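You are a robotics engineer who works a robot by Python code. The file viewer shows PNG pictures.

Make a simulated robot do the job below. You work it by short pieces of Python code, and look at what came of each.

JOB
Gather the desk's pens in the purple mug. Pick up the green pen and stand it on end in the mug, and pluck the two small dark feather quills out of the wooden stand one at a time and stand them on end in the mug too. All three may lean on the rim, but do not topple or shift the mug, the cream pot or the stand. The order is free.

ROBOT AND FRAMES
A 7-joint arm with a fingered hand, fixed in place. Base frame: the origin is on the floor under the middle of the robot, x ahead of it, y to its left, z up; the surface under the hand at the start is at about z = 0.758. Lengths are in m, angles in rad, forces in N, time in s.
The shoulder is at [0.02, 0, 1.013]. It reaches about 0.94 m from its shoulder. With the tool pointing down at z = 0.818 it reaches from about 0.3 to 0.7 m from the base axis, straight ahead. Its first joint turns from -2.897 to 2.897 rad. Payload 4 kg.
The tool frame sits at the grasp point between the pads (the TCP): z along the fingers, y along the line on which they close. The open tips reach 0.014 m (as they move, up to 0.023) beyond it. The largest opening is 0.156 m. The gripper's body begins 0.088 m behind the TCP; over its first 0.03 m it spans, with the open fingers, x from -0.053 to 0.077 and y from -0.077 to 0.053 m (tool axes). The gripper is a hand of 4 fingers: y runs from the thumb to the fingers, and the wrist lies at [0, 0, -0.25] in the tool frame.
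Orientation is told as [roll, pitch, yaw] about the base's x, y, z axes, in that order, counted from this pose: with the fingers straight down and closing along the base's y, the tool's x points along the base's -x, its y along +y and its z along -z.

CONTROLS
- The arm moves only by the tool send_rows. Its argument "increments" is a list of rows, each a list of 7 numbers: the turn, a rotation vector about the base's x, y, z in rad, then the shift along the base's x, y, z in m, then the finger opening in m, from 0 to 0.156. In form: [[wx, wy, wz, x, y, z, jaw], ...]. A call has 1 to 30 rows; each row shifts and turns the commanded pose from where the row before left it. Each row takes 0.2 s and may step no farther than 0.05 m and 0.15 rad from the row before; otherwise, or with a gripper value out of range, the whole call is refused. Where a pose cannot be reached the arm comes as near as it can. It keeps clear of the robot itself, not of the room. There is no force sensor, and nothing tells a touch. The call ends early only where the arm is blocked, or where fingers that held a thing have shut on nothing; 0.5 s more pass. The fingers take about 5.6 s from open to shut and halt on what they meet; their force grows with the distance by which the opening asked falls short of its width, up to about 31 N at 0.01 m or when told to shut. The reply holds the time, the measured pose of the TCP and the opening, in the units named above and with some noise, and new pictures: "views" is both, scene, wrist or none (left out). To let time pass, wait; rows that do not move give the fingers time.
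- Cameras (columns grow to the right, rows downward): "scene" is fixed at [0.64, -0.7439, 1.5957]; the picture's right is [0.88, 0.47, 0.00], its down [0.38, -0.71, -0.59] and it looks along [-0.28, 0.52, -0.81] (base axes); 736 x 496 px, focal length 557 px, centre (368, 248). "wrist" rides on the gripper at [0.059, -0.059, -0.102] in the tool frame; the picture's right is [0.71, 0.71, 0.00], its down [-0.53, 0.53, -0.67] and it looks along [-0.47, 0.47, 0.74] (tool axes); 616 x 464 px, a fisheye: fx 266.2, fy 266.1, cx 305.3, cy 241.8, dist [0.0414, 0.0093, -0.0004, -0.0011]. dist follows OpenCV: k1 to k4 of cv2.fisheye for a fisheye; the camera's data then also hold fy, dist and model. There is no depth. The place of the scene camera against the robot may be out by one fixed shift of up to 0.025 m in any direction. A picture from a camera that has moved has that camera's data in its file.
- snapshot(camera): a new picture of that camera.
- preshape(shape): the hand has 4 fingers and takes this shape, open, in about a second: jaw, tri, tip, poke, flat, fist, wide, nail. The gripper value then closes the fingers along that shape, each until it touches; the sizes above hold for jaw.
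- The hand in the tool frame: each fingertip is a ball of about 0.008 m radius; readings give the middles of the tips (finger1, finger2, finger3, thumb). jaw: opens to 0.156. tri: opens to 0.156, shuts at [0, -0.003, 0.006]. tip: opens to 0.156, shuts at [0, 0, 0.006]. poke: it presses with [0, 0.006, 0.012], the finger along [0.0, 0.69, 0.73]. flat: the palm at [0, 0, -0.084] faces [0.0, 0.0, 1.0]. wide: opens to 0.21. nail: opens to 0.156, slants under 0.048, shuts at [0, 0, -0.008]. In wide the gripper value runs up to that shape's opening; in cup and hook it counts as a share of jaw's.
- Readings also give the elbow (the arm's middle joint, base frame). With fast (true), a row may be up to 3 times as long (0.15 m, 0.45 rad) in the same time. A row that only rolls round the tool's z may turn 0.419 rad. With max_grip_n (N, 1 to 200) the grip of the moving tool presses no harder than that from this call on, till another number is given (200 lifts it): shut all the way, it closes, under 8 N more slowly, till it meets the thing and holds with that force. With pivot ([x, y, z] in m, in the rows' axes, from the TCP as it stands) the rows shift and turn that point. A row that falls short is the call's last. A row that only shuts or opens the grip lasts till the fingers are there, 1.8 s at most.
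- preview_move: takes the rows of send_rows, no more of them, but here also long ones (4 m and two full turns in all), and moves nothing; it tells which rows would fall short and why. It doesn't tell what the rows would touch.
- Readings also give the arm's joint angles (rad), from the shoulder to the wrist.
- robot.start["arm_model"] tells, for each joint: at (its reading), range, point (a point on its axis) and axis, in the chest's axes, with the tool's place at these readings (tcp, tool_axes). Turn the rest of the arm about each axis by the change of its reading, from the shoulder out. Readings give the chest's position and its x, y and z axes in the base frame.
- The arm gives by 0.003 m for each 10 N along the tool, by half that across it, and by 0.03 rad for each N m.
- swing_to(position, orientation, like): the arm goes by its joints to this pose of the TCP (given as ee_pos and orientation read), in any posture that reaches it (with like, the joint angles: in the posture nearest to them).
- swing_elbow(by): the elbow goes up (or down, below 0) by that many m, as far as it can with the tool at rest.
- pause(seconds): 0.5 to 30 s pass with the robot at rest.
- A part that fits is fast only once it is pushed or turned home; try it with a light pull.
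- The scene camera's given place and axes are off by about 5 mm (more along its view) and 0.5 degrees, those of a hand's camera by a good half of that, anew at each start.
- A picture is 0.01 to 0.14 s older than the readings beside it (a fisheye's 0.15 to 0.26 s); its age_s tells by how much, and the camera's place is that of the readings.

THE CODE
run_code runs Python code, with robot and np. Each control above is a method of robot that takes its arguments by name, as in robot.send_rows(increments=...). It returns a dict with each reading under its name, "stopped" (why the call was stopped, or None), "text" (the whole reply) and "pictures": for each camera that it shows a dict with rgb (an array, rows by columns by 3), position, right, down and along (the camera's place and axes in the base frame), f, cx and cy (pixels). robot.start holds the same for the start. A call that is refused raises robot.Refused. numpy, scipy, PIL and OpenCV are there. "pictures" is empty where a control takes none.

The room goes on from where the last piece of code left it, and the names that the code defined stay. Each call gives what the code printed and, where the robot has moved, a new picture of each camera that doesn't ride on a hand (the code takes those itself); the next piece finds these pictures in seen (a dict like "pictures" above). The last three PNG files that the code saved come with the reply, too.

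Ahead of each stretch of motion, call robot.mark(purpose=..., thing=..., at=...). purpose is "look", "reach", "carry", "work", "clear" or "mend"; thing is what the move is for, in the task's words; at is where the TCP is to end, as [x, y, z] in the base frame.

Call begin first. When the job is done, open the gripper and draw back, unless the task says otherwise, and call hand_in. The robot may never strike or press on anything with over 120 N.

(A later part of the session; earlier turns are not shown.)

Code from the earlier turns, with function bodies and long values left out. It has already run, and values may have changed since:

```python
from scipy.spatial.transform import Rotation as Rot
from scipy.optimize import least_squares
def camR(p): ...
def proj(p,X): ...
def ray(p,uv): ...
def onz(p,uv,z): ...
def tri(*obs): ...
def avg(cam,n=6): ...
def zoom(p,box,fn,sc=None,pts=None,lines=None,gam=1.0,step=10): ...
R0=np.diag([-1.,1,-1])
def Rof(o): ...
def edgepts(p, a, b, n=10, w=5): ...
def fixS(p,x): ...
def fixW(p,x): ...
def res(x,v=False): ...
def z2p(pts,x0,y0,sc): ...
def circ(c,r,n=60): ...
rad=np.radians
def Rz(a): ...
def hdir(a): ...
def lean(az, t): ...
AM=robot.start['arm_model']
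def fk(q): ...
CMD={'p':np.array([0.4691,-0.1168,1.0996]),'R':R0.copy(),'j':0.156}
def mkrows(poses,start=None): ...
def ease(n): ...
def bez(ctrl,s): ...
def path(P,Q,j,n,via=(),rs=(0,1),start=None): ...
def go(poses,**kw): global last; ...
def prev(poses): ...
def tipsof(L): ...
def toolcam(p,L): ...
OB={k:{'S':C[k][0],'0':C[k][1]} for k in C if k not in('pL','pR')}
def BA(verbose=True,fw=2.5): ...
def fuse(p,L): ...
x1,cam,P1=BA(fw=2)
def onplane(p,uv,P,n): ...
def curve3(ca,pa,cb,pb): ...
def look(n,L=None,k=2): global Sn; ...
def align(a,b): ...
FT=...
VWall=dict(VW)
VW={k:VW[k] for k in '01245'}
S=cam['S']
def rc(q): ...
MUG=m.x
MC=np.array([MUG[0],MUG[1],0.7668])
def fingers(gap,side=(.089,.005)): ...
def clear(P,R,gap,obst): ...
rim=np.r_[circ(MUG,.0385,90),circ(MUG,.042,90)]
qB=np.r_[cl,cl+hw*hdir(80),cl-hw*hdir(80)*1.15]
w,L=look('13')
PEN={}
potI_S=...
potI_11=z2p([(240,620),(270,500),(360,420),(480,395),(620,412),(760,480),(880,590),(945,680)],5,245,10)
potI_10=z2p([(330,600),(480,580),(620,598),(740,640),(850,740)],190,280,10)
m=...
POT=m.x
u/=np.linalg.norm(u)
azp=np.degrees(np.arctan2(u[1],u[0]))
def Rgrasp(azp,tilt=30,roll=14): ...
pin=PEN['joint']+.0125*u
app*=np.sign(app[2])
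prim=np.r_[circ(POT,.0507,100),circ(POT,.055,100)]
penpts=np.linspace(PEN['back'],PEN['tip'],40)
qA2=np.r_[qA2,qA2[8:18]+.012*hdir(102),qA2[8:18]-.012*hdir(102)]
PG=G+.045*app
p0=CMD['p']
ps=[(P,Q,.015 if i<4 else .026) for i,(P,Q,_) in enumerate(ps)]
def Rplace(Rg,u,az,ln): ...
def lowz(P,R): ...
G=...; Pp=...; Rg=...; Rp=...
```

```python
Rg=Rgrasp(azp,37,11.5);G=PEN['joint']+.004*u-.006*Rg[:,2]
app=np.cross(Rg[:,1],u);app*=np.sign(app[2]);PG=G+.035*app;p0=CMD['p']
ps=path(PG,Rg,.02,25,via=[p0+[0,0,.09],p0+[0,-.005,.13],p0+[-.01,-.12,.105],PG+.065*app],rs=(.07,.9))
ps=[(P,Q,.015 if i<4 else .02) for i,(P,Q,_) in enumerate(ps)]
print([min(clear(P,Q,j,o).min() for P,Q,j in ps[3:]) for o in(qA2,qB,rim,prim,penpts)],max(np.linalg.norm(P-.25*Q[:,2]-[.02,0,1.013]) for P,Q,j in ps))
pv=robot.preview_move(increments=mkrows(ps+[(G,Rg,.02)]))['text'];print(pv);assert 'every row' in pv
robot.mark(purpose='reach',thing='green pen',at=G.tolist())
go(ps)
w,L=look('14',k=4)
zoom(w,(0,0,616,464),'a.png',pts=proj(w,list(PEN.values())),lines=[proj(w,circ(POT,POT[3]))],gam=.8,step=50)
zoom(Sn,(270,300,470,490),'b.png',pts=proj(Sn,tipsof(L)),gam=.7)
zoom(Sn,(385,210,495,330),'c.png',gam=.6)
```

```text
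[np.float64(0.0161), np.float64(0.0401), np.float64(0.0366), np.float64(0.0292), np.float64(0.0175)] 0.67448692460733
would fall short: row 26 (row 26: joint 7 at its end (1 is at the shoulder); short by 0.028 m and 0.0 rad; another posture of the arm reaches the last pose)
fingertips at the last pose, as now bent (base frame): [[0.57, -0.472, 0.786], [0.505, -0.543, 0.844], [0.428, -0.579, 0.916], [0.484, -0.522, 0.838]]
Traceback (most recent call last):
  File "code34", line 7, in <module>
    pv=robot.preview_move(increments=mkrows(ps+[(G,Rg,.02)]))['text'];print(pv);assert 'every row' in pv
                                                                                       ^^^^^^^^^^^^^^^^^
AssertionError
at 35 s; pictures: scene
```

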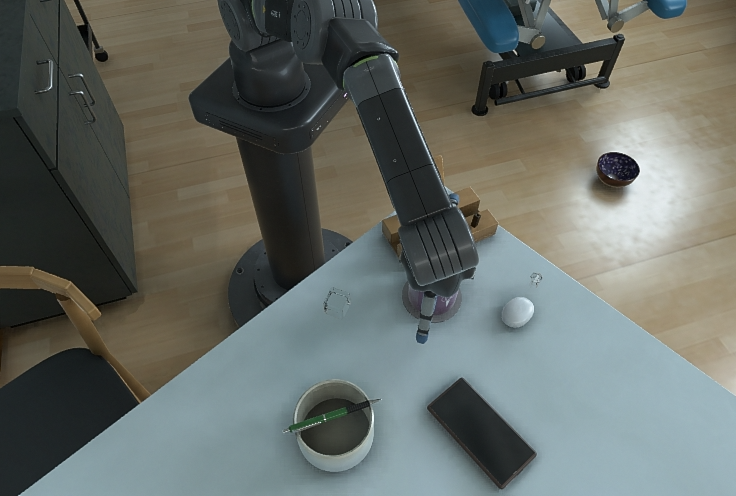

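```python
RNG=np.array(AM['range'])
def ik(P,R,q0,j3=None):
    def f(q):
        p,M,_=fk(q);return np.r_[(p-P)*10,Rot.from_matrix(M@R.T).as_rotvec()*3,(q-q0)*.001,0 if j3 is None else (q[2]-j3)*.3]
    s=least_squares(f,q0);return s.x,np.abs(s.fun[:6]).max()
q0=np.array(last['joint angles'])
def reach(tilt,roll,d=.004):
    Rg=Rgrasp(azp,tilt,roll);G=PEN['joint']+d*u-.006*Rg[:,2]
    app=np.cross(Rg[:,1],u);app*=np.sign(app[2]);PG=G+.035*app;p0=CMD['p']
    ps=path(PG,Rg,.02,25,via=[p0+[0,0,.09],p0+[0,-.005,.13],p0+[-.01,-.12,.105],PG+.065*app],rs=(.07,.9))
    return Rg,G,app,[(P,Q,.015 if i<4 else .02) for i,(P,Q,_) in enumerate(ps)]
for tilt,roll in((37,11.5),(37,13),(37,15),(35,12),(35,14),(33,12)):
    Rg,G,app,ps=reach(tilt,roll)
    print(tilt,roll,np.linalg.norm(G-.25*Rg[:,2]-[.02,0,1.013]).round(4),clear(G,Rg,.018,prim)[:2],robot.preview_move(increments=mkrows(ps+[(G+app*k,Rg,.02) for k in(.025,.015,.007,0)]))['text'].split('\n')[0])
    for j3 in(-1.2,-.6,0,.5):print('   ',*ik(G,Rg,q0,j3))
```

```text
37 11.5 0.6791 [0.0145 0.0031] would fall short: row 29 (row 29: joint 7 at its end (1 is at the shoulder); short by 0.006 m and 0.0 rad; another posture of the arm reaches the last pose)
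    [ 0.3072  1.4035 -1.2     0.6329 -2.6177 -1.2764  3.2129] 3.457311383203615e-07
    [ 0.4318  1.2509 -0.6     0.6329 -3.2491 -1.2402  3.3923] 7.782492111240936e-07
    [ 0.6182  1.1964 -0.      0.6331 -3.8382 -1.3046  3.5508] 1.1193135823436687e-06
    [ 0.7764  1.2343  0.5     0.6332 -4.3057 -1.4146  3.6346] 1.2449808994750375e-06
37 13 0.6739 [0.0151 0.0025] would fall short: row 28 (row 28: joint 7 at its end (1 is at the shoulder); short by 0.003 m and 0.0 rad; another posture of the arm reaches the last pose)
    [ 0.273   1.3901 -1.2     0.7004 -2.62   -1.2268  3.2158] 4.375423836308689e-07
    [ 0.4113  1.2215 -0.6     0.7004 -3.2634 -1.1883  3.4179] 8.748283326510566e-07
    [ 0.617   1.1621 -0.      0.7005 -3.8536 -1.2611  3.5924] 1.2014218408061205e-06
    [ 0.7914  1.2034  0.5     0.7006 -4.3159 -1.3821  3.683 ] 1.3081481130135125e-06
37 15 0.667 [0.0157 0.0015] would fall short: row 29 (row 29: joint 7 at its end (1 is at the shoulder); short by 0.003 m and 0.0 rad; another posture of the arm reaches the last pose)
    [ 0.2337  1.3749 -1.2     0.7776 -2.6225 -1.1656  3.2231] 5.274039745164748e-07
    [ 0.3878  1.1882 -0.6     0.7776 -3.2833 -1.1253  3.4534] 9.829345369184633e-07
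    [ 0.6154  1.1234 -0.      0.7777 -3.876  -1.2085  3.6461] 1.2981874368894202e-06
    [ 0.8083  1.1684  0.5     0.7779 -4.3321 -1.3421  3.7433] 1.383011655731846e-06
35 12 0.6754 [0.015  0.0033] would fall short: row 29 (row 29: joint 7 at its end (1 is at the shoulder); short by 0.007 m and 0.0 rad; another posture of the arm reaches the last pose)
    [ 0.2933  1.3851 -1.2     0.6814 -2.5839 -1.2466  3.1839] 3.76126642184e-07
    [ 0.4278  1.2213 -0.6     0.6814 -3.2214 -1.2021  3.3773] 8.120276857018814e-07
    [ 0.6282  1.1635 -0.      0.6816 -3.811  -1.2662  3.5498] 1.1560854140842817e-06
    [ 0.7981  1.2037  0.5     0.6817 -4.2754 -1.3804  3.643 ] 1.2806968885834058e-06
35 14 0.6683 [0.0156 0.0023] every row is in reach
    [ 0.2516  1.3685 -1.2     0.7637 -2.5858 -1.1832  3.1873] 4.772489054930411e-07
    [ 0.4029  1.1855 -0.6     0.7637 -3.2402 -1.1355  3.4097] 9.283335280248633e-07
    [ 0.6266  1.1219 -0.      0.7638 -3.8326 -1.2095  3.6022] 1.2610832215566757e-06
    [ 0.8163  1.166   0.5     0.764  -4.2908 -1.3368  3.7035] 1.3625634182117766e-06
33 12 0.6736 [0.0152 0.0037] every row is in reach
    [ 0.2931  1.3723 -1.2     0.7035 -2.5488 -1.2362  3.154 ] 3.686120155477664e-07
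    [ 0.4321  1.2036 -0.6     0.7035 -3.1879 -1.1839  3.3524] 8.061735504088054e-07
    [ 0.6389  1.1444 -0.      0.7036 -3.7781 -1.244   3.5326] 1.1600396917834053e-06
    [ 0.8142  1.1856  0.5     0.7038 -4.2415 -1.3578  3.6326] 1.2915700139641298e-06
at 35 s; pictures: scene
```

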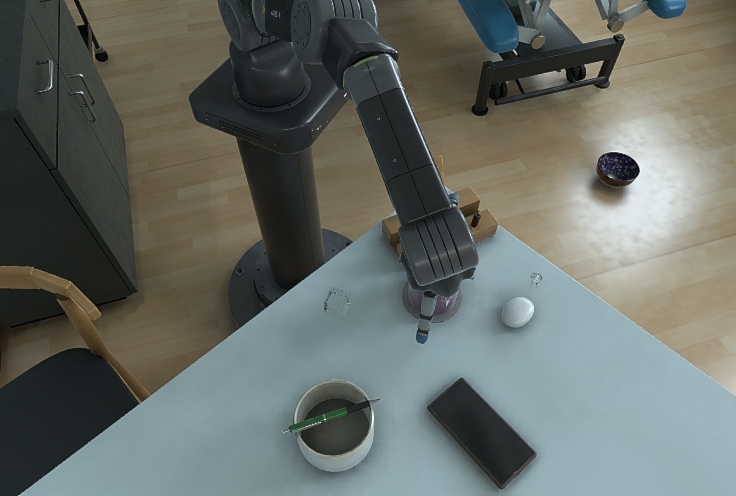

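```python
FL=np.diag([-1.,-1,1])
def Rplace(Rg,u,az,ln):
    ut=Rg.T@u;yt=np.array([0,1.,0]);yt-=ut*(yt@ut);yt/=np.linalg.norm(yt)
    U=lean(az,ln)@[0,0,1.];Y=hdir(az-90)
    return np.c_[U,Y,np.cross(U,Y)]@np.c_[ut,yt,np.cross(ut,yt)].T
Rg=Rgrasp(azp,38,11.5)@FL;G=PEN['joint']+.004*u-.006*Rg[:,2]
app=np.cross(Rg[:,1],u);app*=np.sign(app[2]);PG=G+.035*app;p0=CMD['p']
ps=path(PG,Rg,.02,29,via=[p0+[0,0,.09],p0+[0,-.005,.13],p0+[-.01,-.12,.105],PG+.065*app],rs=(.08,.93))
ps=[(P,Q,.015 if i<5 else .02) for i,(P,Q,_) in enumerate(ps)]
plate=np.linspace([.404,-.115,.897],[.433,-.077,.897],10)
print([min(clear(P,Q,j,o).min() for P,Q,j in ps[3:]) for o in(qA2,qB,rim,prim,penpts,plate)],max(np.linalg.norm(P-.25*Q[:,2]-[.02,0,1.013]) for P,Q,j in ps),np.linalg.norm(np.array(mkrows(ps))[:,:3],axis=1).max())
print(robot.preview_move(increments=mkrows(ps+[(G,Rg,.02)]))['text'])
Rp=Rplace(Rg,u,192,6.5);Pp=MC+.007*hdir(192)+.093*(Rp@Rg.T@u)-.006*Rp[:,2]+[0,0,.006];print(Rp,Pp,clear(Pp,Rp,.016,rim),lowz(Pp,Rp),lowz(G,Rg))
prev(ps[1::2]+[(PG,Rg,.02),(G,Rg,.02),(G+.06*app,Rg,.02),(Pp+[0,0,.115],Rp,.02),(Pp,Rp,.02),(Pp+[0,0,.12],Rp,.02)])
qg=ik(G,Rg,np.array([.3,1.4,-1.2,.63,-2.6,-1.27,0]),-1.3)[0];print(qg)
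for j3 in(-1.6,-1,-.3):print(ik(Pp,Rp,np.array([0,1,-1.2,1.8,-1.2,-1,0]),j3))
```

```text
[np.float64(0.0133), np.float64(0.0365), np.float64(0.0309), np.float64(0.0292), np.float64(0.0168), np.float64(0.1299)] 0.7405454572909232 0.11968062746132363
would fall short: row 7, 8, 9, 10, 11, 12, 13, 14, 15, 16, 17, 18, 19, 20, 21, 22, 23, 24, 25, 30 (row 7: joint 5, 6 at its end (1 is at the shoulder); short by 0.005 m and 0.035 rad; another posture of the arm reaches the last pose)
fingertips at the last pose, as now bent (base frame): [[0.429, -0.578, 0.917], [0.484, -0.522, 0.837], [0.569, -0.473, 0.784], [0.505, -0.543, 0.843]]
[[-0.5111 -0.2079  0.834 ]
 [-0.1086  0.9781  0.1773]
 [-0.8526 -0.     -0.5225]] [ 0.4897 -0.2712  0.8683] [0.003  0.003  0.0466 0.0604 0.0744 0.0871] 0.012883679441727303 0.020313113512701597
would fall short: row 4, 5, 6, 7, 8, 9, 10, 11, 12, 13, 14, 15, 16, 17, 18 (row 4: joint 5, 6 at its end (1 is at the shoulder); short by 0.016 m and 0.14 rad; another posture of the arm reaches the last pose)
fingertips at the last pose, as now bent (base frame): [[0.428, -0.285, 0.899], [0.492, -0.256, 0.986], [0.54, -0.261, 1.086], [0.498, -0.285, 0.986]]
[ 0.2993  1.4427 -1.3     0.6172 -2.5279 -1.3004  0.0599]
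(array([-0.2516,  1.7138, -1.6   ,  2.0984, -0.4578, -2.0274, -0.1756]), np.float64(1.0784878352403866e-06))
(array([ 0.0137,  0.7697, -1.    ,  2.0984, -1.197 , -1.3604, -0.7647]), np.float64(3.418827596886041e-07))
(array([ 0.6092,  0.4935, -0.3   ,  2.0984, -1.4327, -0.9746, -0.8738]), np.float64(3.8172636385169767e-07))
at 35 s; pictures: scene
```

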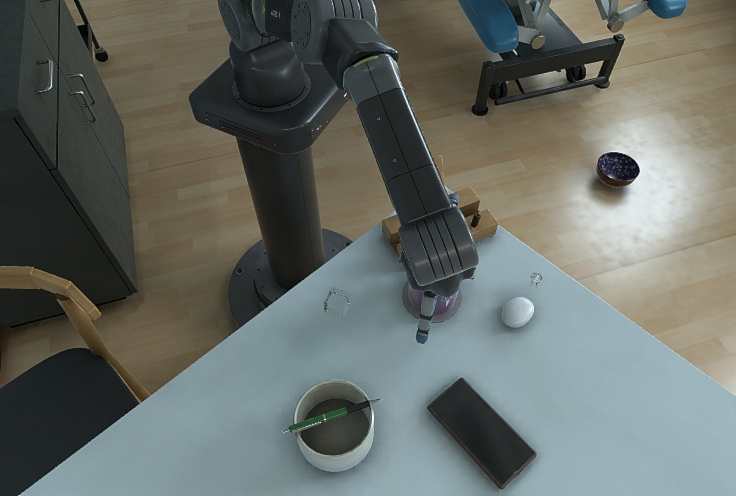

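```python
def split(R):
    a=-R[:,2];T=align(np.array([1e-9,0,1.]),a);M=T.T@R@R0
    return a,np.degrees(np.arctan2(M[1,0],M[0,0]))
def path2(P,Q,j,n,via=(),avia=(),rs=(0,1),ts=None,start=None):
    p,R=(CMD['p'],CMD['R']) if start is None else start;ts=ts or rs
    a0,t0=split(R);a1,t1=split(Q);dt=(t1-t0+180)%360-180;out=[]
    for s in ease(n):
        f=lambda r:float(np.clip((s-r[0])/(r[1]-r[0]),0,1))
        a=bez([a0,*avia,a1],f(rs))
        out.append((bez([p,*via,P],s),align(np.array([1e-9,0,1.]),a)@Rz(t0+dt*f(ts))@R0,j))
    return out
ps=path2(PG,Rg,.02,27,via=[p0+[0,0,.09],p0+[0,-.005,.13],p0+[-.01,-.12,.105],PG+.065*app],avia=[np.array([0,.1,1])],rs=(.06,.95),ts=(.1,.95))
ps=[(P,Q,.015 if i<5 else .02) for i,(P,Q,_) in enumerate(ps)]
print([min(clear(P,Q,j,o).min() for P,Q,j in ps[3:]) for o in(qA2,qB,rim,prim,penpts,plate)],max(np.linalg.norm(P-.25*Q[:,2]-[.02,0,1.013]) for P,Q,j in ps),np.linalg.norm(np.array(mkrows(ps))[:,:3],axis=1).max())
print(robot.preview_move(increments=mkrows(ps+[(G+.017*app,Rg,.02),(G,Rg,.02),(G-.004*app+.003*hdir(-45),Rg,.02)]))['text'])
pc=path2(Pp+[0,0,.115],Rp,0.,8,start=(G+.04*app,Rg),via=[G+.17*app,Pp+[0,-.05,.15]])
prev(ps[1::2]+[(PG,Rg,.02),(G,Rg,.02),(G+.04*app,Rg,.02)]+pc+[(Pp,Rp,.02),(Pp+[0,0,.12],Rp,.02)])
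```

```text
[np.float64(0.0142), np.float64(0.0382), np.float64(0.0335), np.float64(0.0292), np.float64(0.0168), np.float64(0.129)] 0.6753377521416478 0.13800355830287214
every row is in reach
fingertips at the last pose, as now bent (base frame): [[0.432, -0.581, 0.913], [0.487, -0.525, 0.834], [0.572, -0.475, 0.78], [0.508, -0.545, 0.84]]
every row is in reach
fingertips at the last pose, as now bent (base frame): [[0.428, -0.284, 0.899], [0.492, -0.256, 0.986], [0.54, -0.261, 1.087], [0.498, -0.285, 0.986]]
at 35 s; pictures: scene
```

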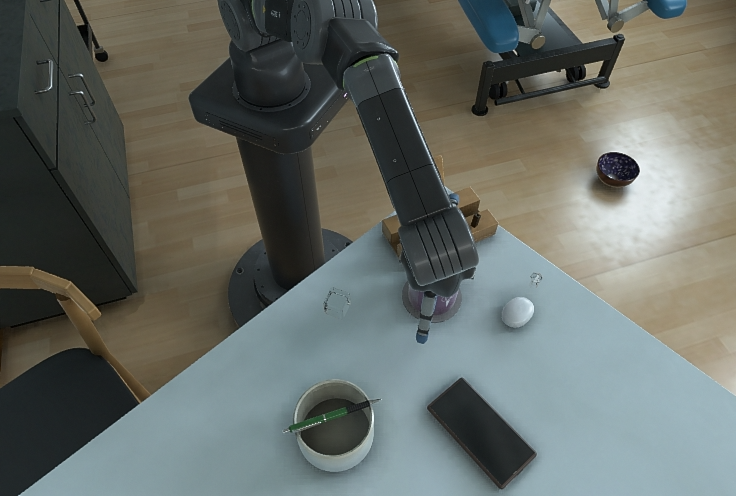

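```python
robot.mark(purpose='reach',thing='green pen',at=G.tolist())
go(ps)
w,L=look('14',k=4)
zoom(w,(0,0,616,464),'a.png',pts=proj(w,list(PEN.values())),lines=[proj(w,circ(POT,POT[3]))],gam=.8,step=50)
zoom(Sn,(270,300,470,490),'b.png',pts=proj(Sn,tipsof(L)),gam=.7)
zoom(w,(170,70,400,300),'c.png',gam=.6)
```

```text
clock: 40.9
ee_pos: [0.4909, -0.5248, 0.8808]
orientation: [-0.255, 0.644, 0.644]
finger_gap: 0.0201
shape: tip
fingertips: [[0.1138, 0.0001, -0.0107], [-0.0003, 0.0187, 0.0055], [-0.1139, -0.0002, -0.0117], [-0.0002, -0.0183, 0.0056]]
joint angles: [0.258, 1.396, -1.356, 0.686, -2.491, -1.319, 0.0]
elbow: [0.3217, -0.1184, 1.0576]
joints allow a turn about the tool's z of: [2.967, -2.967]
chest position: [-0.0003, 0.0005, 1.0134]
chest axes: [[1.0, 0.0, 0.0], [0.0, 1.0, 0.0], [0.0, 0.0, 1.0]]
stopped None err [-0.0006 -0.0007  0.0019] [ 0.0007 -0.004   0.0015]
fused [ 0.4912 -0.5245  0.8796] [-0.0003 -0.0005  0.0007]
at 41 s; pictures: scene, a.png, b.png, c.png
```

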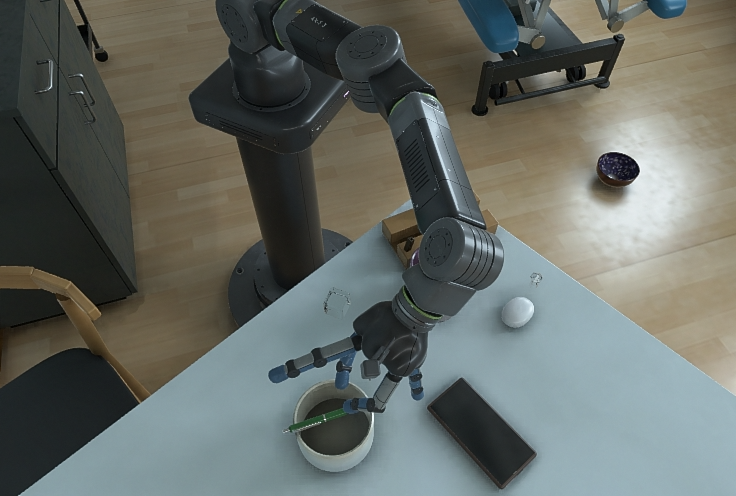

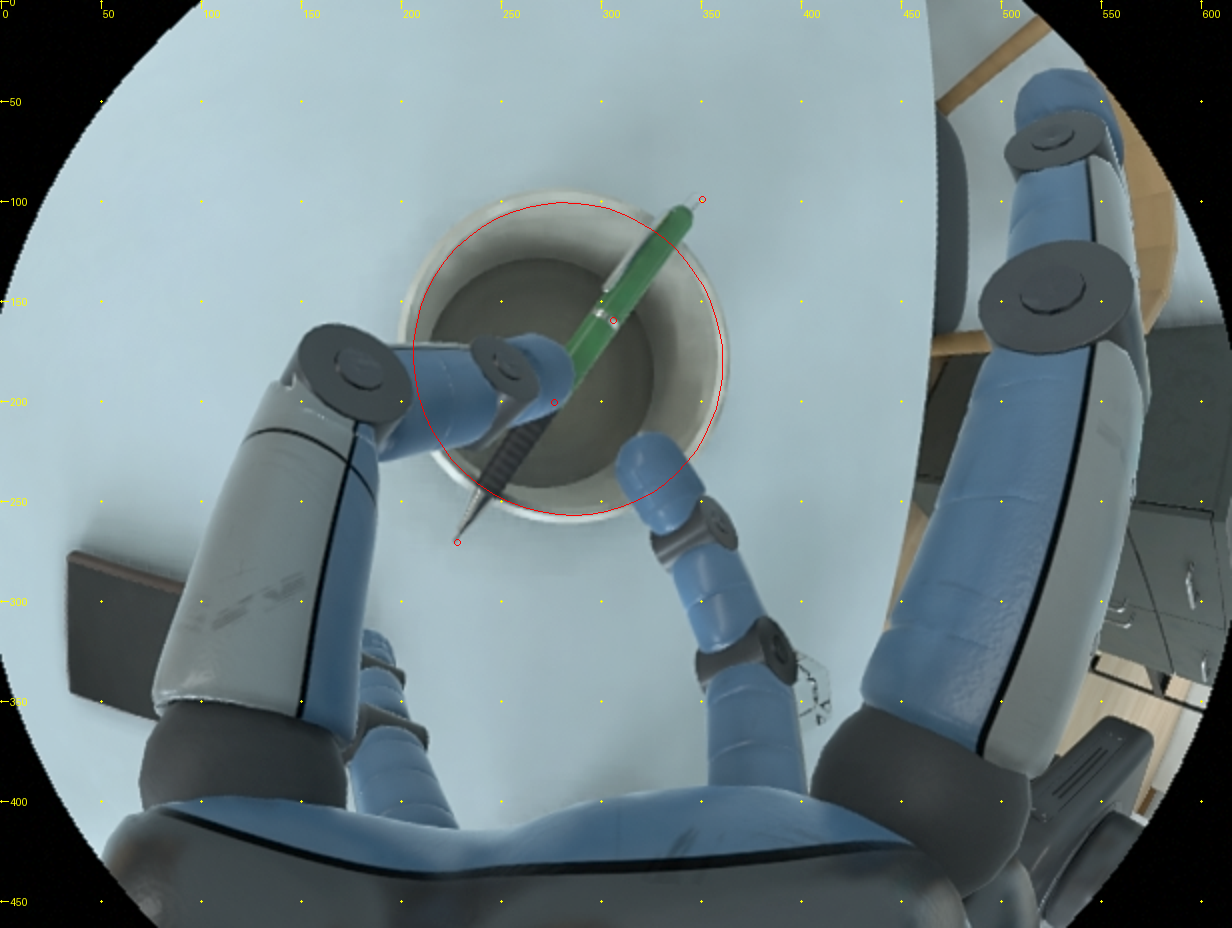

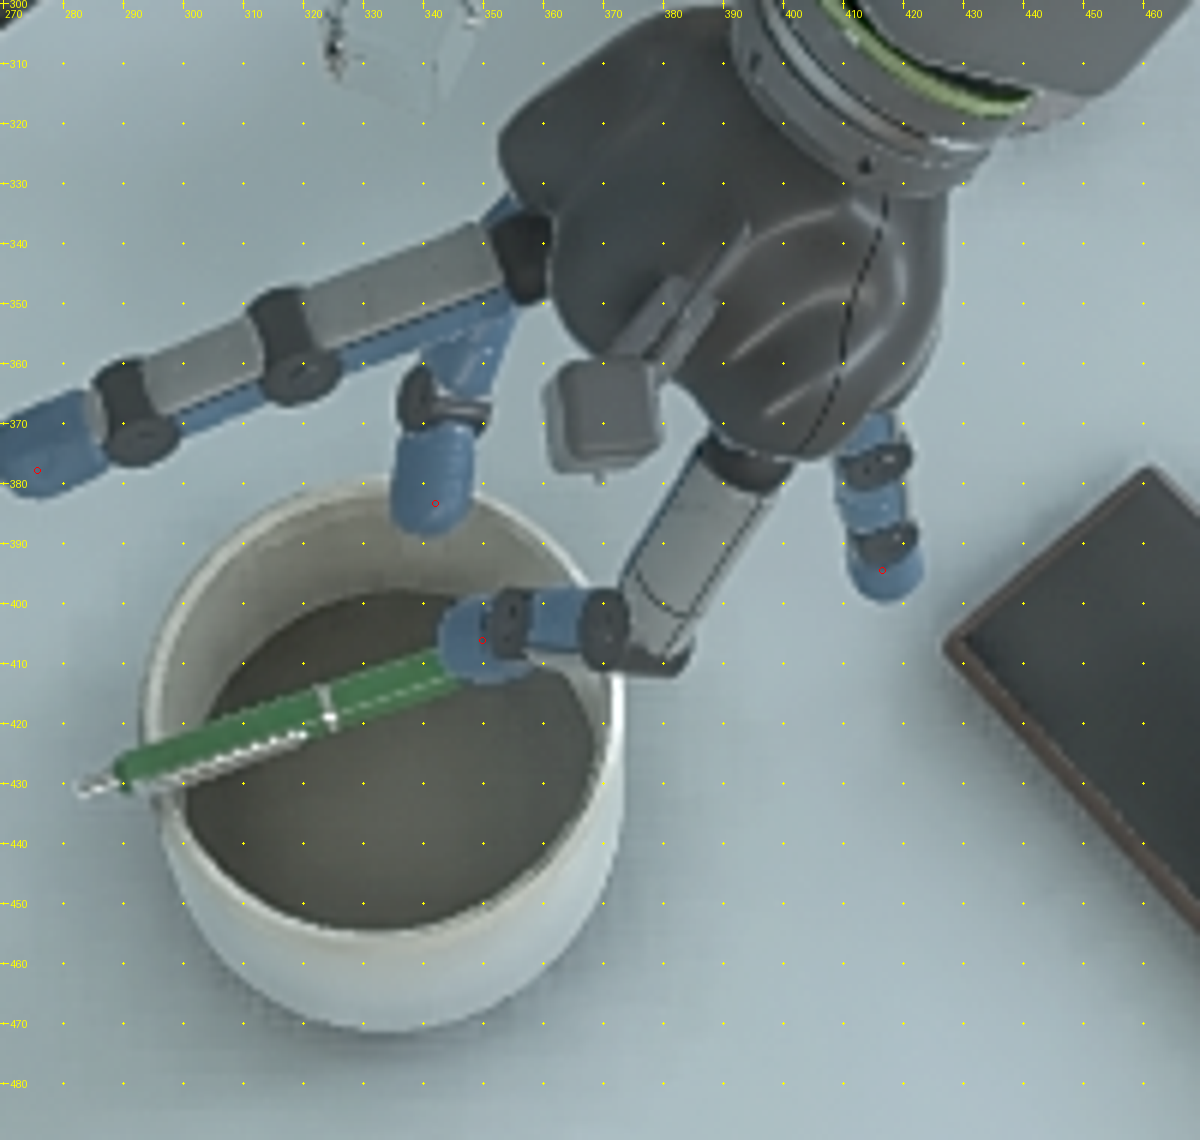

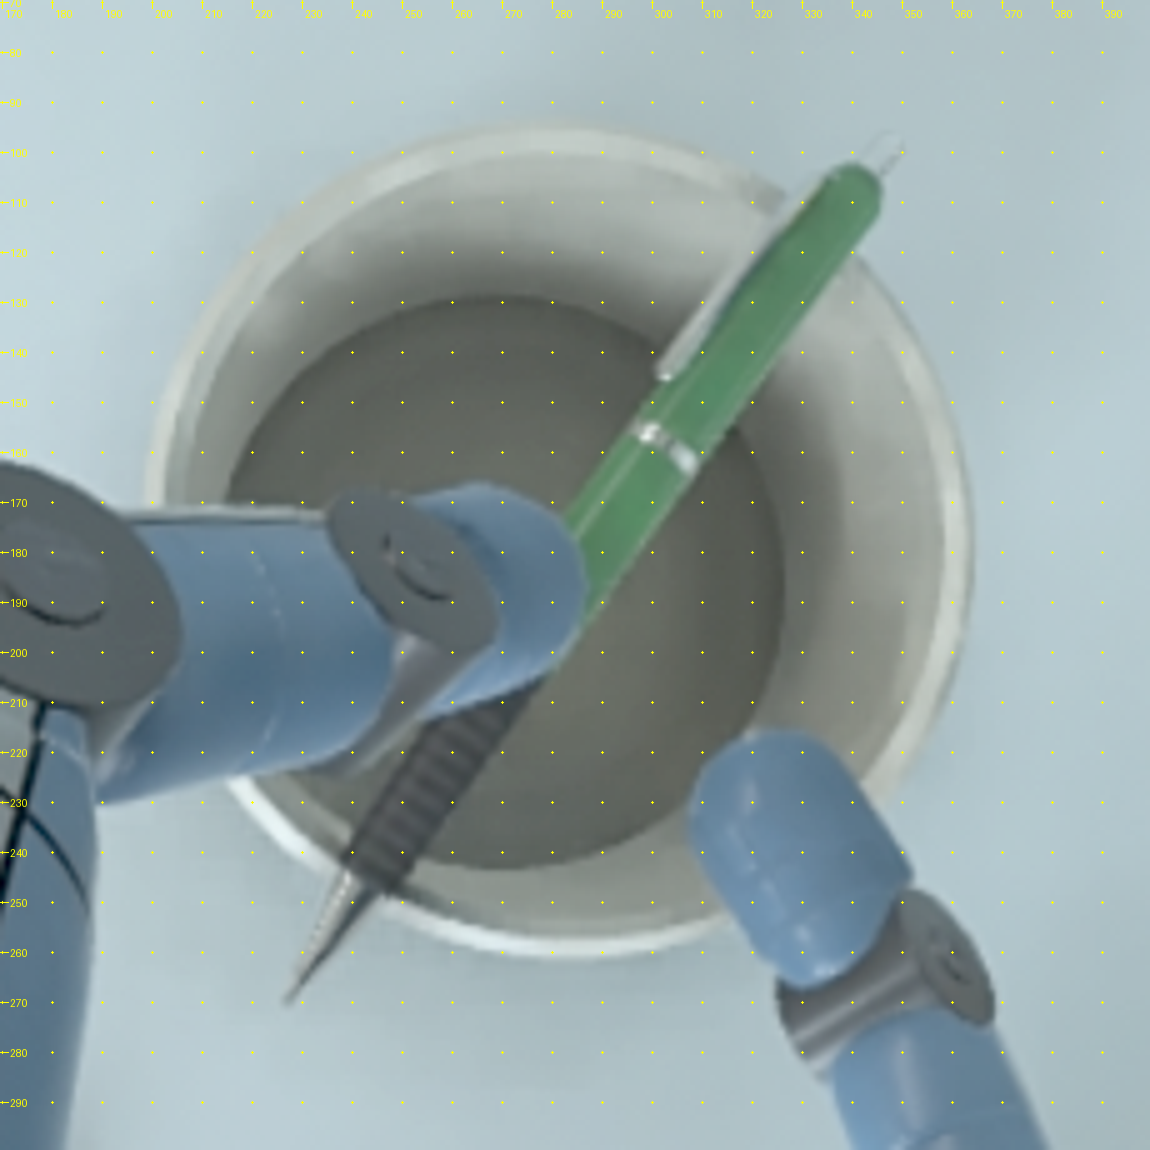

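```python
VWall.update(VW)
OB['ptip']={'S':(381.3,398.8),'10':(277.5,345.5),'14':(226.6,270.3)}
OB['pring']={'S':(323.9,417.4),'10':(237.5,354.7),'11':(53.2,323.5),'14':(302.8,158.8)}
OB['pback']={'S':(282.2,430.8),'11':(15.3,321),'14':(348.5,96.8)}
OB['pjoint']={'S':(346.3,409.9),'10':(251.6,350.8),'11':(77,325)}
OB['Asock']['10']=(265,168.5);OB['fLF']['10']=(268.3,181);OB['Asock']['11']=(258.3,80.8);OB['Bsock']['11']=(371,95)
OB['ph2']['14']=(33.5,281);OB['ph1']['11']=(232.5,280.5);del OB['ph2']['14']
FT+=[('S',VW['14'][1],1,(341.3,382.5)),('S',VW['14'][1],3,(349.3,406)),('S',VW['14'][1],2,(417,394.3))]
VW={k:VWall[k] for k in('0','1','2','4','5','10','11','14')}
x3,cam3,P3=BA(fw=2,verbose=True);cam.update(cam3)
print(x3[13:13+48].reshape(-1,6))
potI_14=z2p([(167,490),(210,360),(300,250),(420,180),(560,153),(700,182),(870,320),(930,450),(947,570),(925,690),(700,920),(580,938),(460,918)],170,70,5)
m=least_squares(lambda q:np.concatenate([[np.linalg.norm(onz(c,u_,q[2])[:2]-q[:2])-q[3] for u_ in U] for c,U in((cam['S'],potI_S),(cam['11'],potI_11),(cam['10'],potI_10),(cam['14'],potI_14))]),POT);print(m.x,np.abs(m.fun).max());POT=m.x
```

```text
[ 0.0045 -0.012  -0.0032 -0.0116 -0.0014 -0.0087  0.0032  0.0046  0.0087
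 -0.0027  0.0048  0.0031  0.7547] 31.5700164058739
Atip [ 0.4615 -0.173   0.9065] [ 1.6 -0.1  0.2 -0.8]
Asock [ 0.4437 -0.2135  0.8178] [ 0.2  0.2 -0.3  0.4  0.2 -0.3 -0.3  0.1 -0.4 -0.1]
Btip [ 0.5353 -0.0778  0.912 ] [ 1.1 -0.9 -1.  -0.5 -0.2 -0.4]
Bsock [ 0.5269 -0.1106  0.8181] [-0.3  0.4 -0.4  1.3 -0.9  0.2 -0.3 -0.3  0.8  0. ]
fRF [ 0.5634 -0.0889  0.7925] [-0.4 -0.2 -0.2 -0.2  0.  -0.6  0.   0.1 -0.   0.1  0.2  0.3]
fRB [ 0.5344 -0.0669  0.7931] [-0.2 -0.4 -0.7 -0.4  0.2 -0.2]
bRB [ 0.485  -0.0292  0.7927] [-0.1  0.4 -0.4  0.7 -0.3 -0.2]
bLB [ 0.3714 -0.1797  0.7901] [-0.2  0.6 -0.1 -0.1 -0.   0.4  0.1 -0.7]
bLF [ 0.4011 -0.2017  0.7932] [ 0.1 -0.1  0.2 -0.7  0.4  0.1]
fLF [ 0.4503 -0.2386  0.7939] [ 0.4  0.  -0.6 -0.6  0.4 -0.3 -0.4 -0.2]
ph1 [ 0.6139 -0.388   0.7673] [ 0.1 -0.2  1.4  0.2  0.1  0.2 -0.5  0.8]
ph2 [ 0.5884 -0.4519  0.7678] [-0.2  0.3  0.7  0.7 -0.5  0.7]
ph3 [ 0.7224 -0.5092  0.7671] [-0.2 -0.1 -0.2 -0.1  0.4 -0.1]
ph4 [ 0.7494 -0.4449  0.7688] [-0.7 -0.  -0.3 -0.2  1.3  0. ]
egg [ 0.6543 -0.2356  0.7691] [ 0.1 -0.   0.4  0.  -0.   0.3]
bowl [0.8032 1.007  0.0417] [-0.2  0.3  0.2  0.7]
ptip [ 0.5286 -0.4987  0.8389] [-0.5 -0.4 -0.4 -0.2 -0.5  0. ]
pring [ 0.4711 -0.5585  0.8405] [-0.3 -0.3  1.  -0.8  0.2  0.5  0.3 -0.2]
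pback [ 0.4311 -0.6004  0.8395] [ 0.6  1.  -0.5  0.1  0.3  0.4]
pjoint [ 0.4932 -0.5357  0.8401] [-0.5  0.1  1.1  0.8  0.  -0.7]
ft  [ 0.3 -0.2 -0.  -0.1 -0.6 -0.1 -0.1  0.1  1.2  1.6  0.1 -0.3  0.5 -0.6
  0.1  1.  -0.1 -0.8  0.3  0.3  0.4  0.1 -0.7  1.5 -0.2 -0.3 -0.1 -0.5
  0.6  1.1 -0.2 -0.7  0.1  0.3  0.1 -0.6  0.3  0.4 -0.8  1.1 -0.  -0.6
 -0.4 -0.   0.5  0.4  0.2 -0.2 -0.8 -0.1]
el  [ 0.2  0.  -0.3 -0.  -0.3 -0.1  0.4  0.1]
er  [ 0.1 -0.  -0.3 -0.2  0.5  0.1  0.1 -0.4  0.1]
pr  [ 0.3 -0.8 -0.2 -1.3 -0.2 -1.   0.6  0.9  1.7 -0.3  0.6  0.4 -0.7]
pv  [ 0.7  0.1 -0.  -0.1 -0.3 -0.9  0.2 -0.4 -0.2 -0.1  0.   1.  -0.   0.
 -0.  -0.  -0.1  0.  -0.5  0.  -0.1  0.   0.3 -0.1  0.2  0.9 -0.4  0.7
 -0.2 -0.3  0.1  0.1 -0.3  0.4  0.   1.   0.  -0.5  0.8 -0.5 -0.2 -0.4
 -0.3  0.3  0.3  0.1  0.2 -0.4]
[[ 0.0005  0.     -0.     -0.0003 -0.0005 -0.0018]
 [ 0.0002 -0.0003 -0.0002 -0.0003  0.0001  0.0021]
 [-0.      0.     -0.     -0.0001 -0.0002  0.    ]
 [-0.0003  0.     -0.      0.      0.0006 -0.0003]
 [ 0.0002  0.0007 -0.0003  0.0013 -0.0003 -0.0007]
 [ 0.0001  0.0001 -0.0002  0.0008  0.0001  0.002 ]
 [ 0.     -0.0004  0.0006 -0.001  -0.0003 -0.0007]
 [-0.0002  0.0002  0.0002  0.0003  0.0003 -0.0007]]
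[ 0.4821 -0.5496  0.8357  0.0508] 0.0013479518315709163
at 41 s; pictures: none, as the robot has not moved
```

```python
xS=x3[:6].copy();xW=x3[6:12].copy();S=cam['S']
u=P3['ptip']-P3['pback'];u[2]=0;u/=np.linalg.norm(u)
pin=P3['pback']+.094*u;pin[2]=.8403
prim=np.r_[circ(POT,.0508,100),circ(POT,.055,100)]
G=pin-.006*Rg[:,2];print(G,clear(G,Rg,.02,prim))
Gc=G-np.array([-.0003,-.0003,.0007])
ps=path(Gc,Rg,.02,7);prev(ps)
go(ps)
w,L=look('15',k=4)
ax3=[P3['pback'],P3['pring'],pin,P3['ptip']]
zoom(w,(190,90,420,320),'a.png',pts=proj(w,np.r_[ax3,tipsof(L)]),gam=.7)
zoom(Sn,(290,360,440,460),'b.png',pts=proj(Sn,np.r_[ax3,tipsof(L)]),gam=.7)
print(L['R'].T@(pin-L['ee_pos']))
```

```text
[ 0.4981 -0.5292  0.8449] [0.0029 0.0141 0.0501 0.0777 0.0375 0.0532]
every row is in reach
fingertips at the last pose, as now bent (base frame): [[0.43, -0.578, 0.922], [0.484, -0.52, 0.836], [0.575, -0.469, 0.785], [0.51, -0.545, 0.844]]
clock: 42.6
ee_pos: [0.4985, -0.5286, 0.8448]
orientation: [-0.255, 0.644, 0.644]
finger_gap: 0.0201
shape: tip
fingertips: [[0.1138, 0.0001, -0.0107], [-0.0003, 0.0187, 0.0055], [-0.1139, -0.0002, -0.0117], [-0.0002, -0.0183, 0.0056]]
joint angles: [0.305, 1.459, -1.346, 0.599, -2.477, -1.316, 0.056]
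elbow: [0.3169, -0.1319, 1.041]
joints allow a turn about the tool's z of: [2.967, -3.142]
chest position: [-0.0003, 0.0005, 1.0134]
chest axes: [[1.0, 0.0, 0.0], [0.0, 1.0, 0.0], [0.0, 0.0, 1.0]]
stopped None err [0.0001 0.0003 0.0006] [ 0.0007 -0.004   0.0015]
fused [ 0.4984 -0.5289  0.845 ] [ 0.     -0.      0.0007]
[0.0003 0.     0.0063]
at 43 s; pictures: scene, a.png, b.png
```

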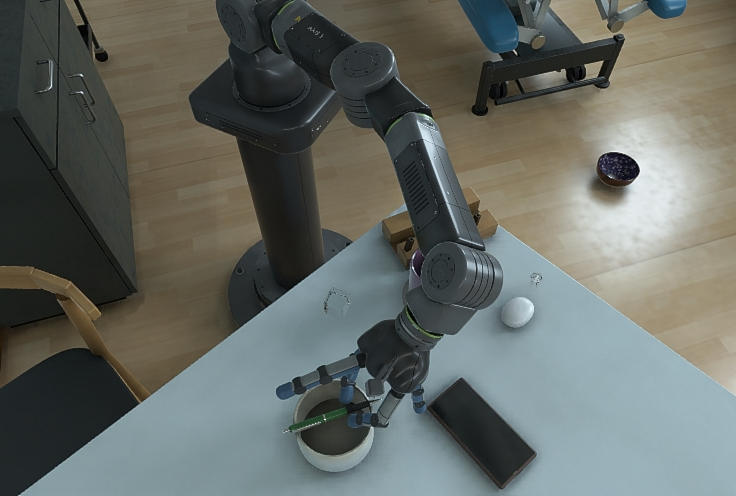

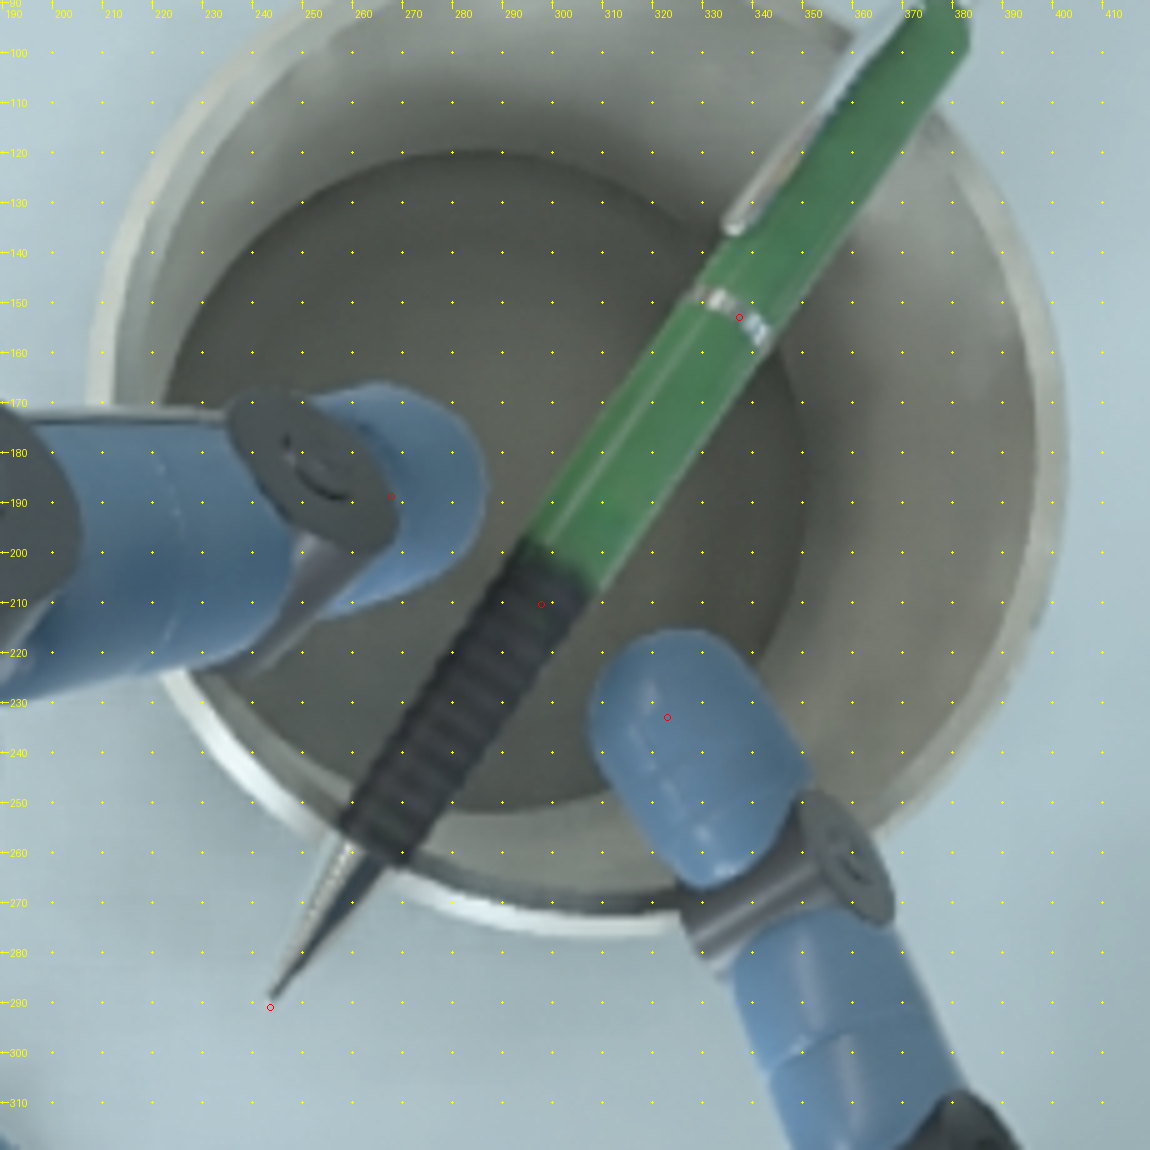

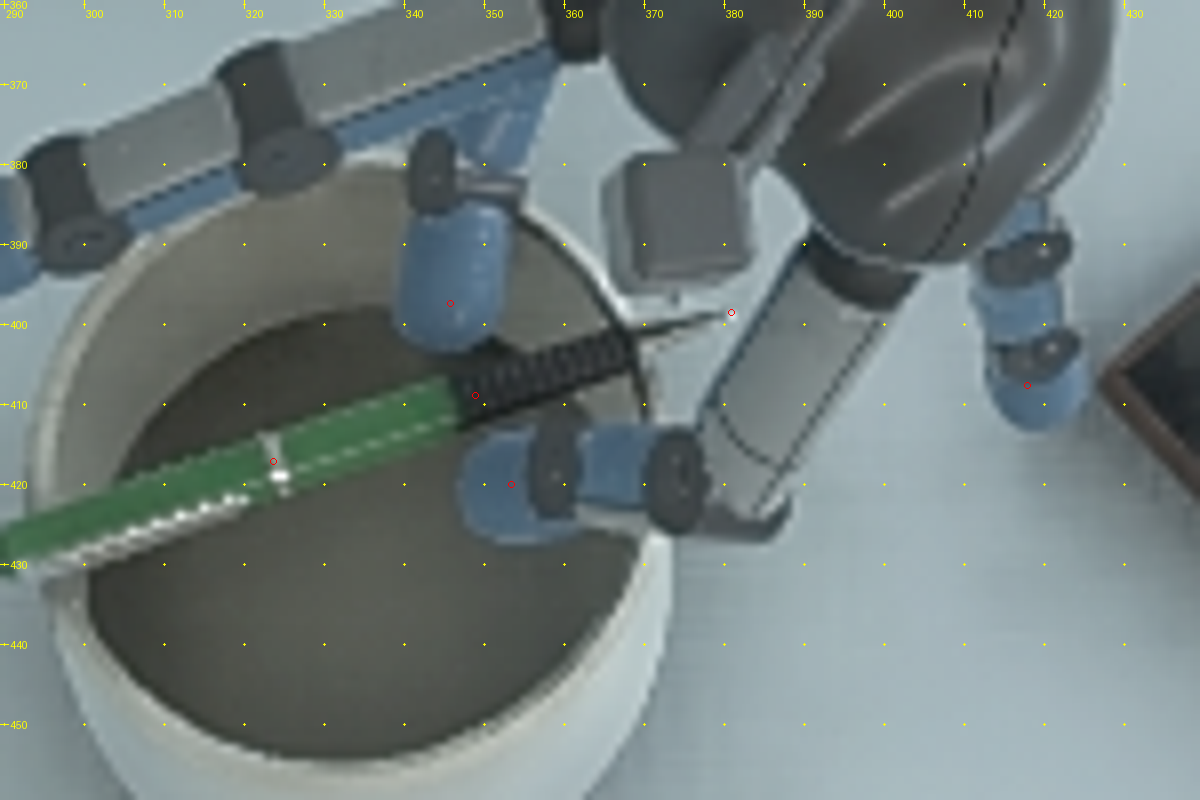

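```python
go([(CMD['p'],CMD['R'],0.0)],max_grip_n=7.5)
w,L=look('16',k=2)
zoom(w,(190,60,450,320),'a.png',pts=proj(w,np.r_[ax3,tipsof(L)]),gam=.7,step=20)
zoom(Sn,(275,360,440,480),'b.png',pts=proj(Sn,np.r_[ax3,tipsof(L)]),gam=.7)
```

```text
clock: 44.1
ee_pos: [0.4984, -0.5287, 0.8445]
orientation: [-0.255, 0.644, 0.644]
finger_gap: 0.005
shape: tip
fingertips: [[0.1041, -0.0005, -0.0008], [-0.0003, 0.0105, 0.0071], [-0.1038, -0.0001, -0.0015], [-0.0001, -0.0108, 0.0066]]
joint angles: [0.305, 1.459, -1.346, 0.599, -2.477, -1.314, 0.056]
elbow: [0.3169, -0.1319, 1.041]
joints allow a turn about the tool's z of: [2.967, -3.142]
chest position: [-0.0003, 0.0005, 1.0134]
chest axes: [[1.0, 0.0, 0.0], [0.0, 1.0, 0.0], [0.0, 0.0, 1.0]]
stopped None err [0.     0.0002 0.0003] [ 0.0007 -0.004   0.0015]
fused [ 0.4986 -0.5292  0.8449] [ 0.0002 -0.0002  0.0006]
at 44 s; pictures: scene, a.png, b.png
```

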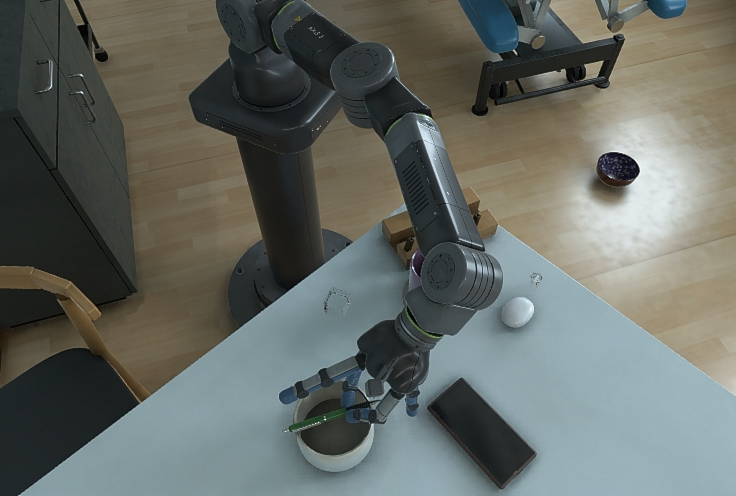

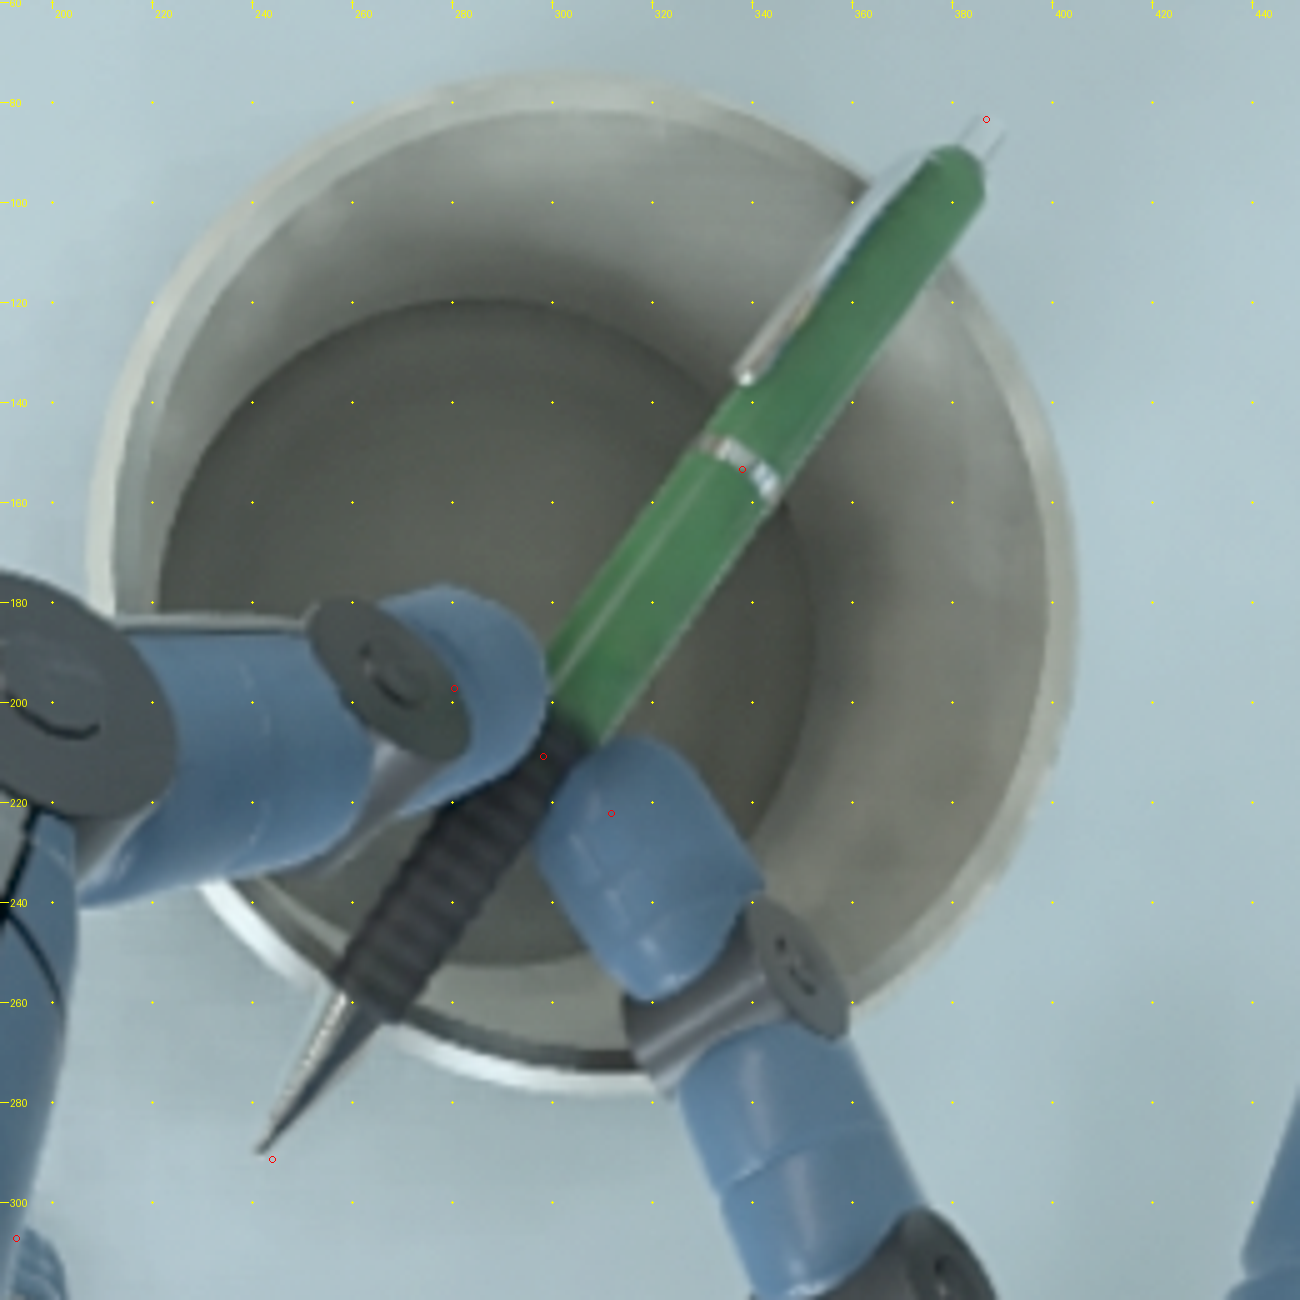

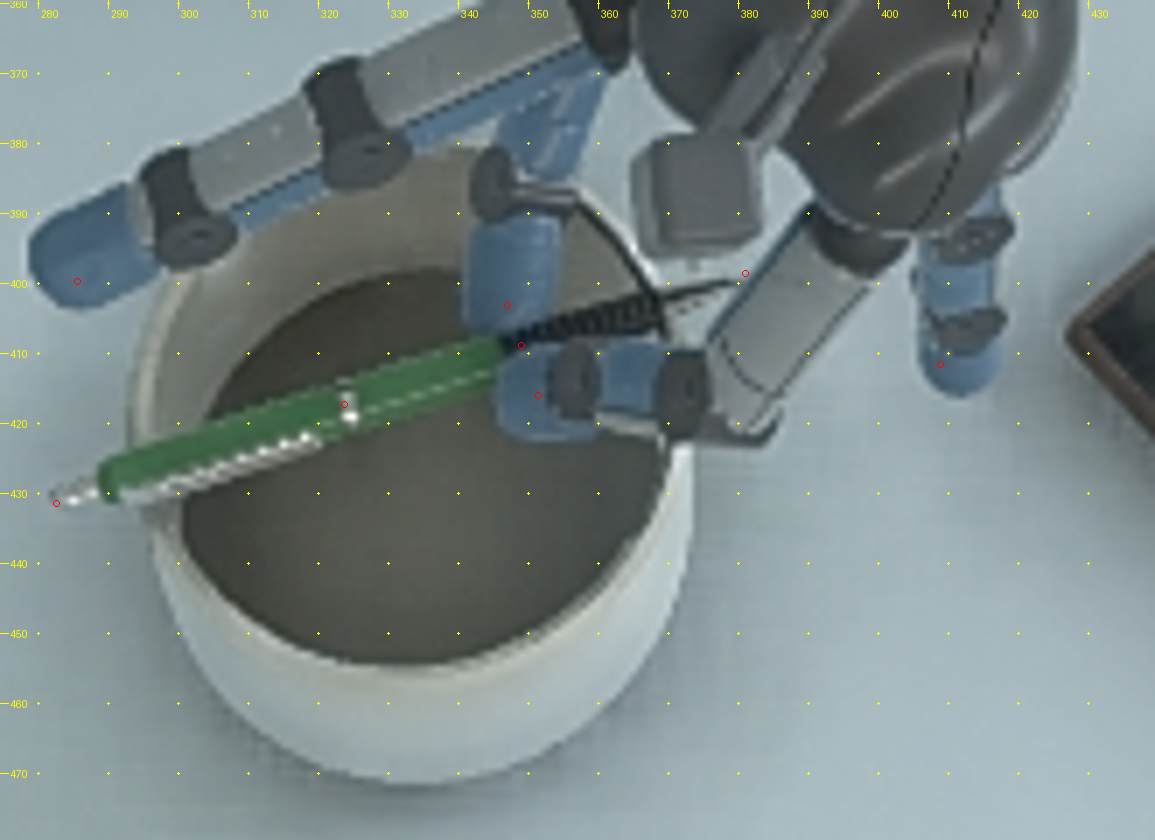

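```python
robot.mark(purpose='carry',thing='green pen',at=Pp.tolist())
ps=path(CMD['p']+.04*app,Rg,0.,6);prev(ps)
go(ps)
w,L=look('17',k=3)
zoom(w,(190,60,450,320),'a.png',gam=.7,step=10)
zoom(Sn,(260,345,430,480),'b.png',pts=proj(Sn,tipsof(L)),gam=.7)
```

```text
every row is in reach
fingertips at the last pose, as now bent (base frame): [[0.427, -0.573, 0.948], [0.484, -0.52, 0.877], [0.56, -0.473, 0.823], [0.499, -0.535, 0.881]]
clock: 45.8
ee_pos: [0.4917, -0.523, 0.884]
orientation: [-0.255, 0.644, 0.644]
finger_gap: 0.0049
shape: tip
fingertips: [[0.0913, -0.0001, 0.0045], [-0.0003, 0.0105, 0.0071], [-0.0916, 0.0004, 0.004], [-0.0001, -0.0108, 0.0066]]
joint angles: [0.262, 1.395, -1.365, 0.674, -2.485, -1.33, 0.002]
elbow: [0.3208, -0.1182, 1.0658]
joints allow a turn about the tool's z of: [2.967, -2.967]
chest position: [-0.0003, 0.0005, 1.0134]
chest axes: [[1.0, 0.0, 0.0], [0.0, 1.0, 0.0], [0.0, 0.0, 1.0]]
stopped None err [-0.001   0.0004  0.0006] [ 0.0007 -0.004   0.0015]
fused [ 0.4924 -0.5239  0.8833] [-0.0003 -0.0005 -0.0001]
at 46 s; pictures: scene, a.png, b.png
```

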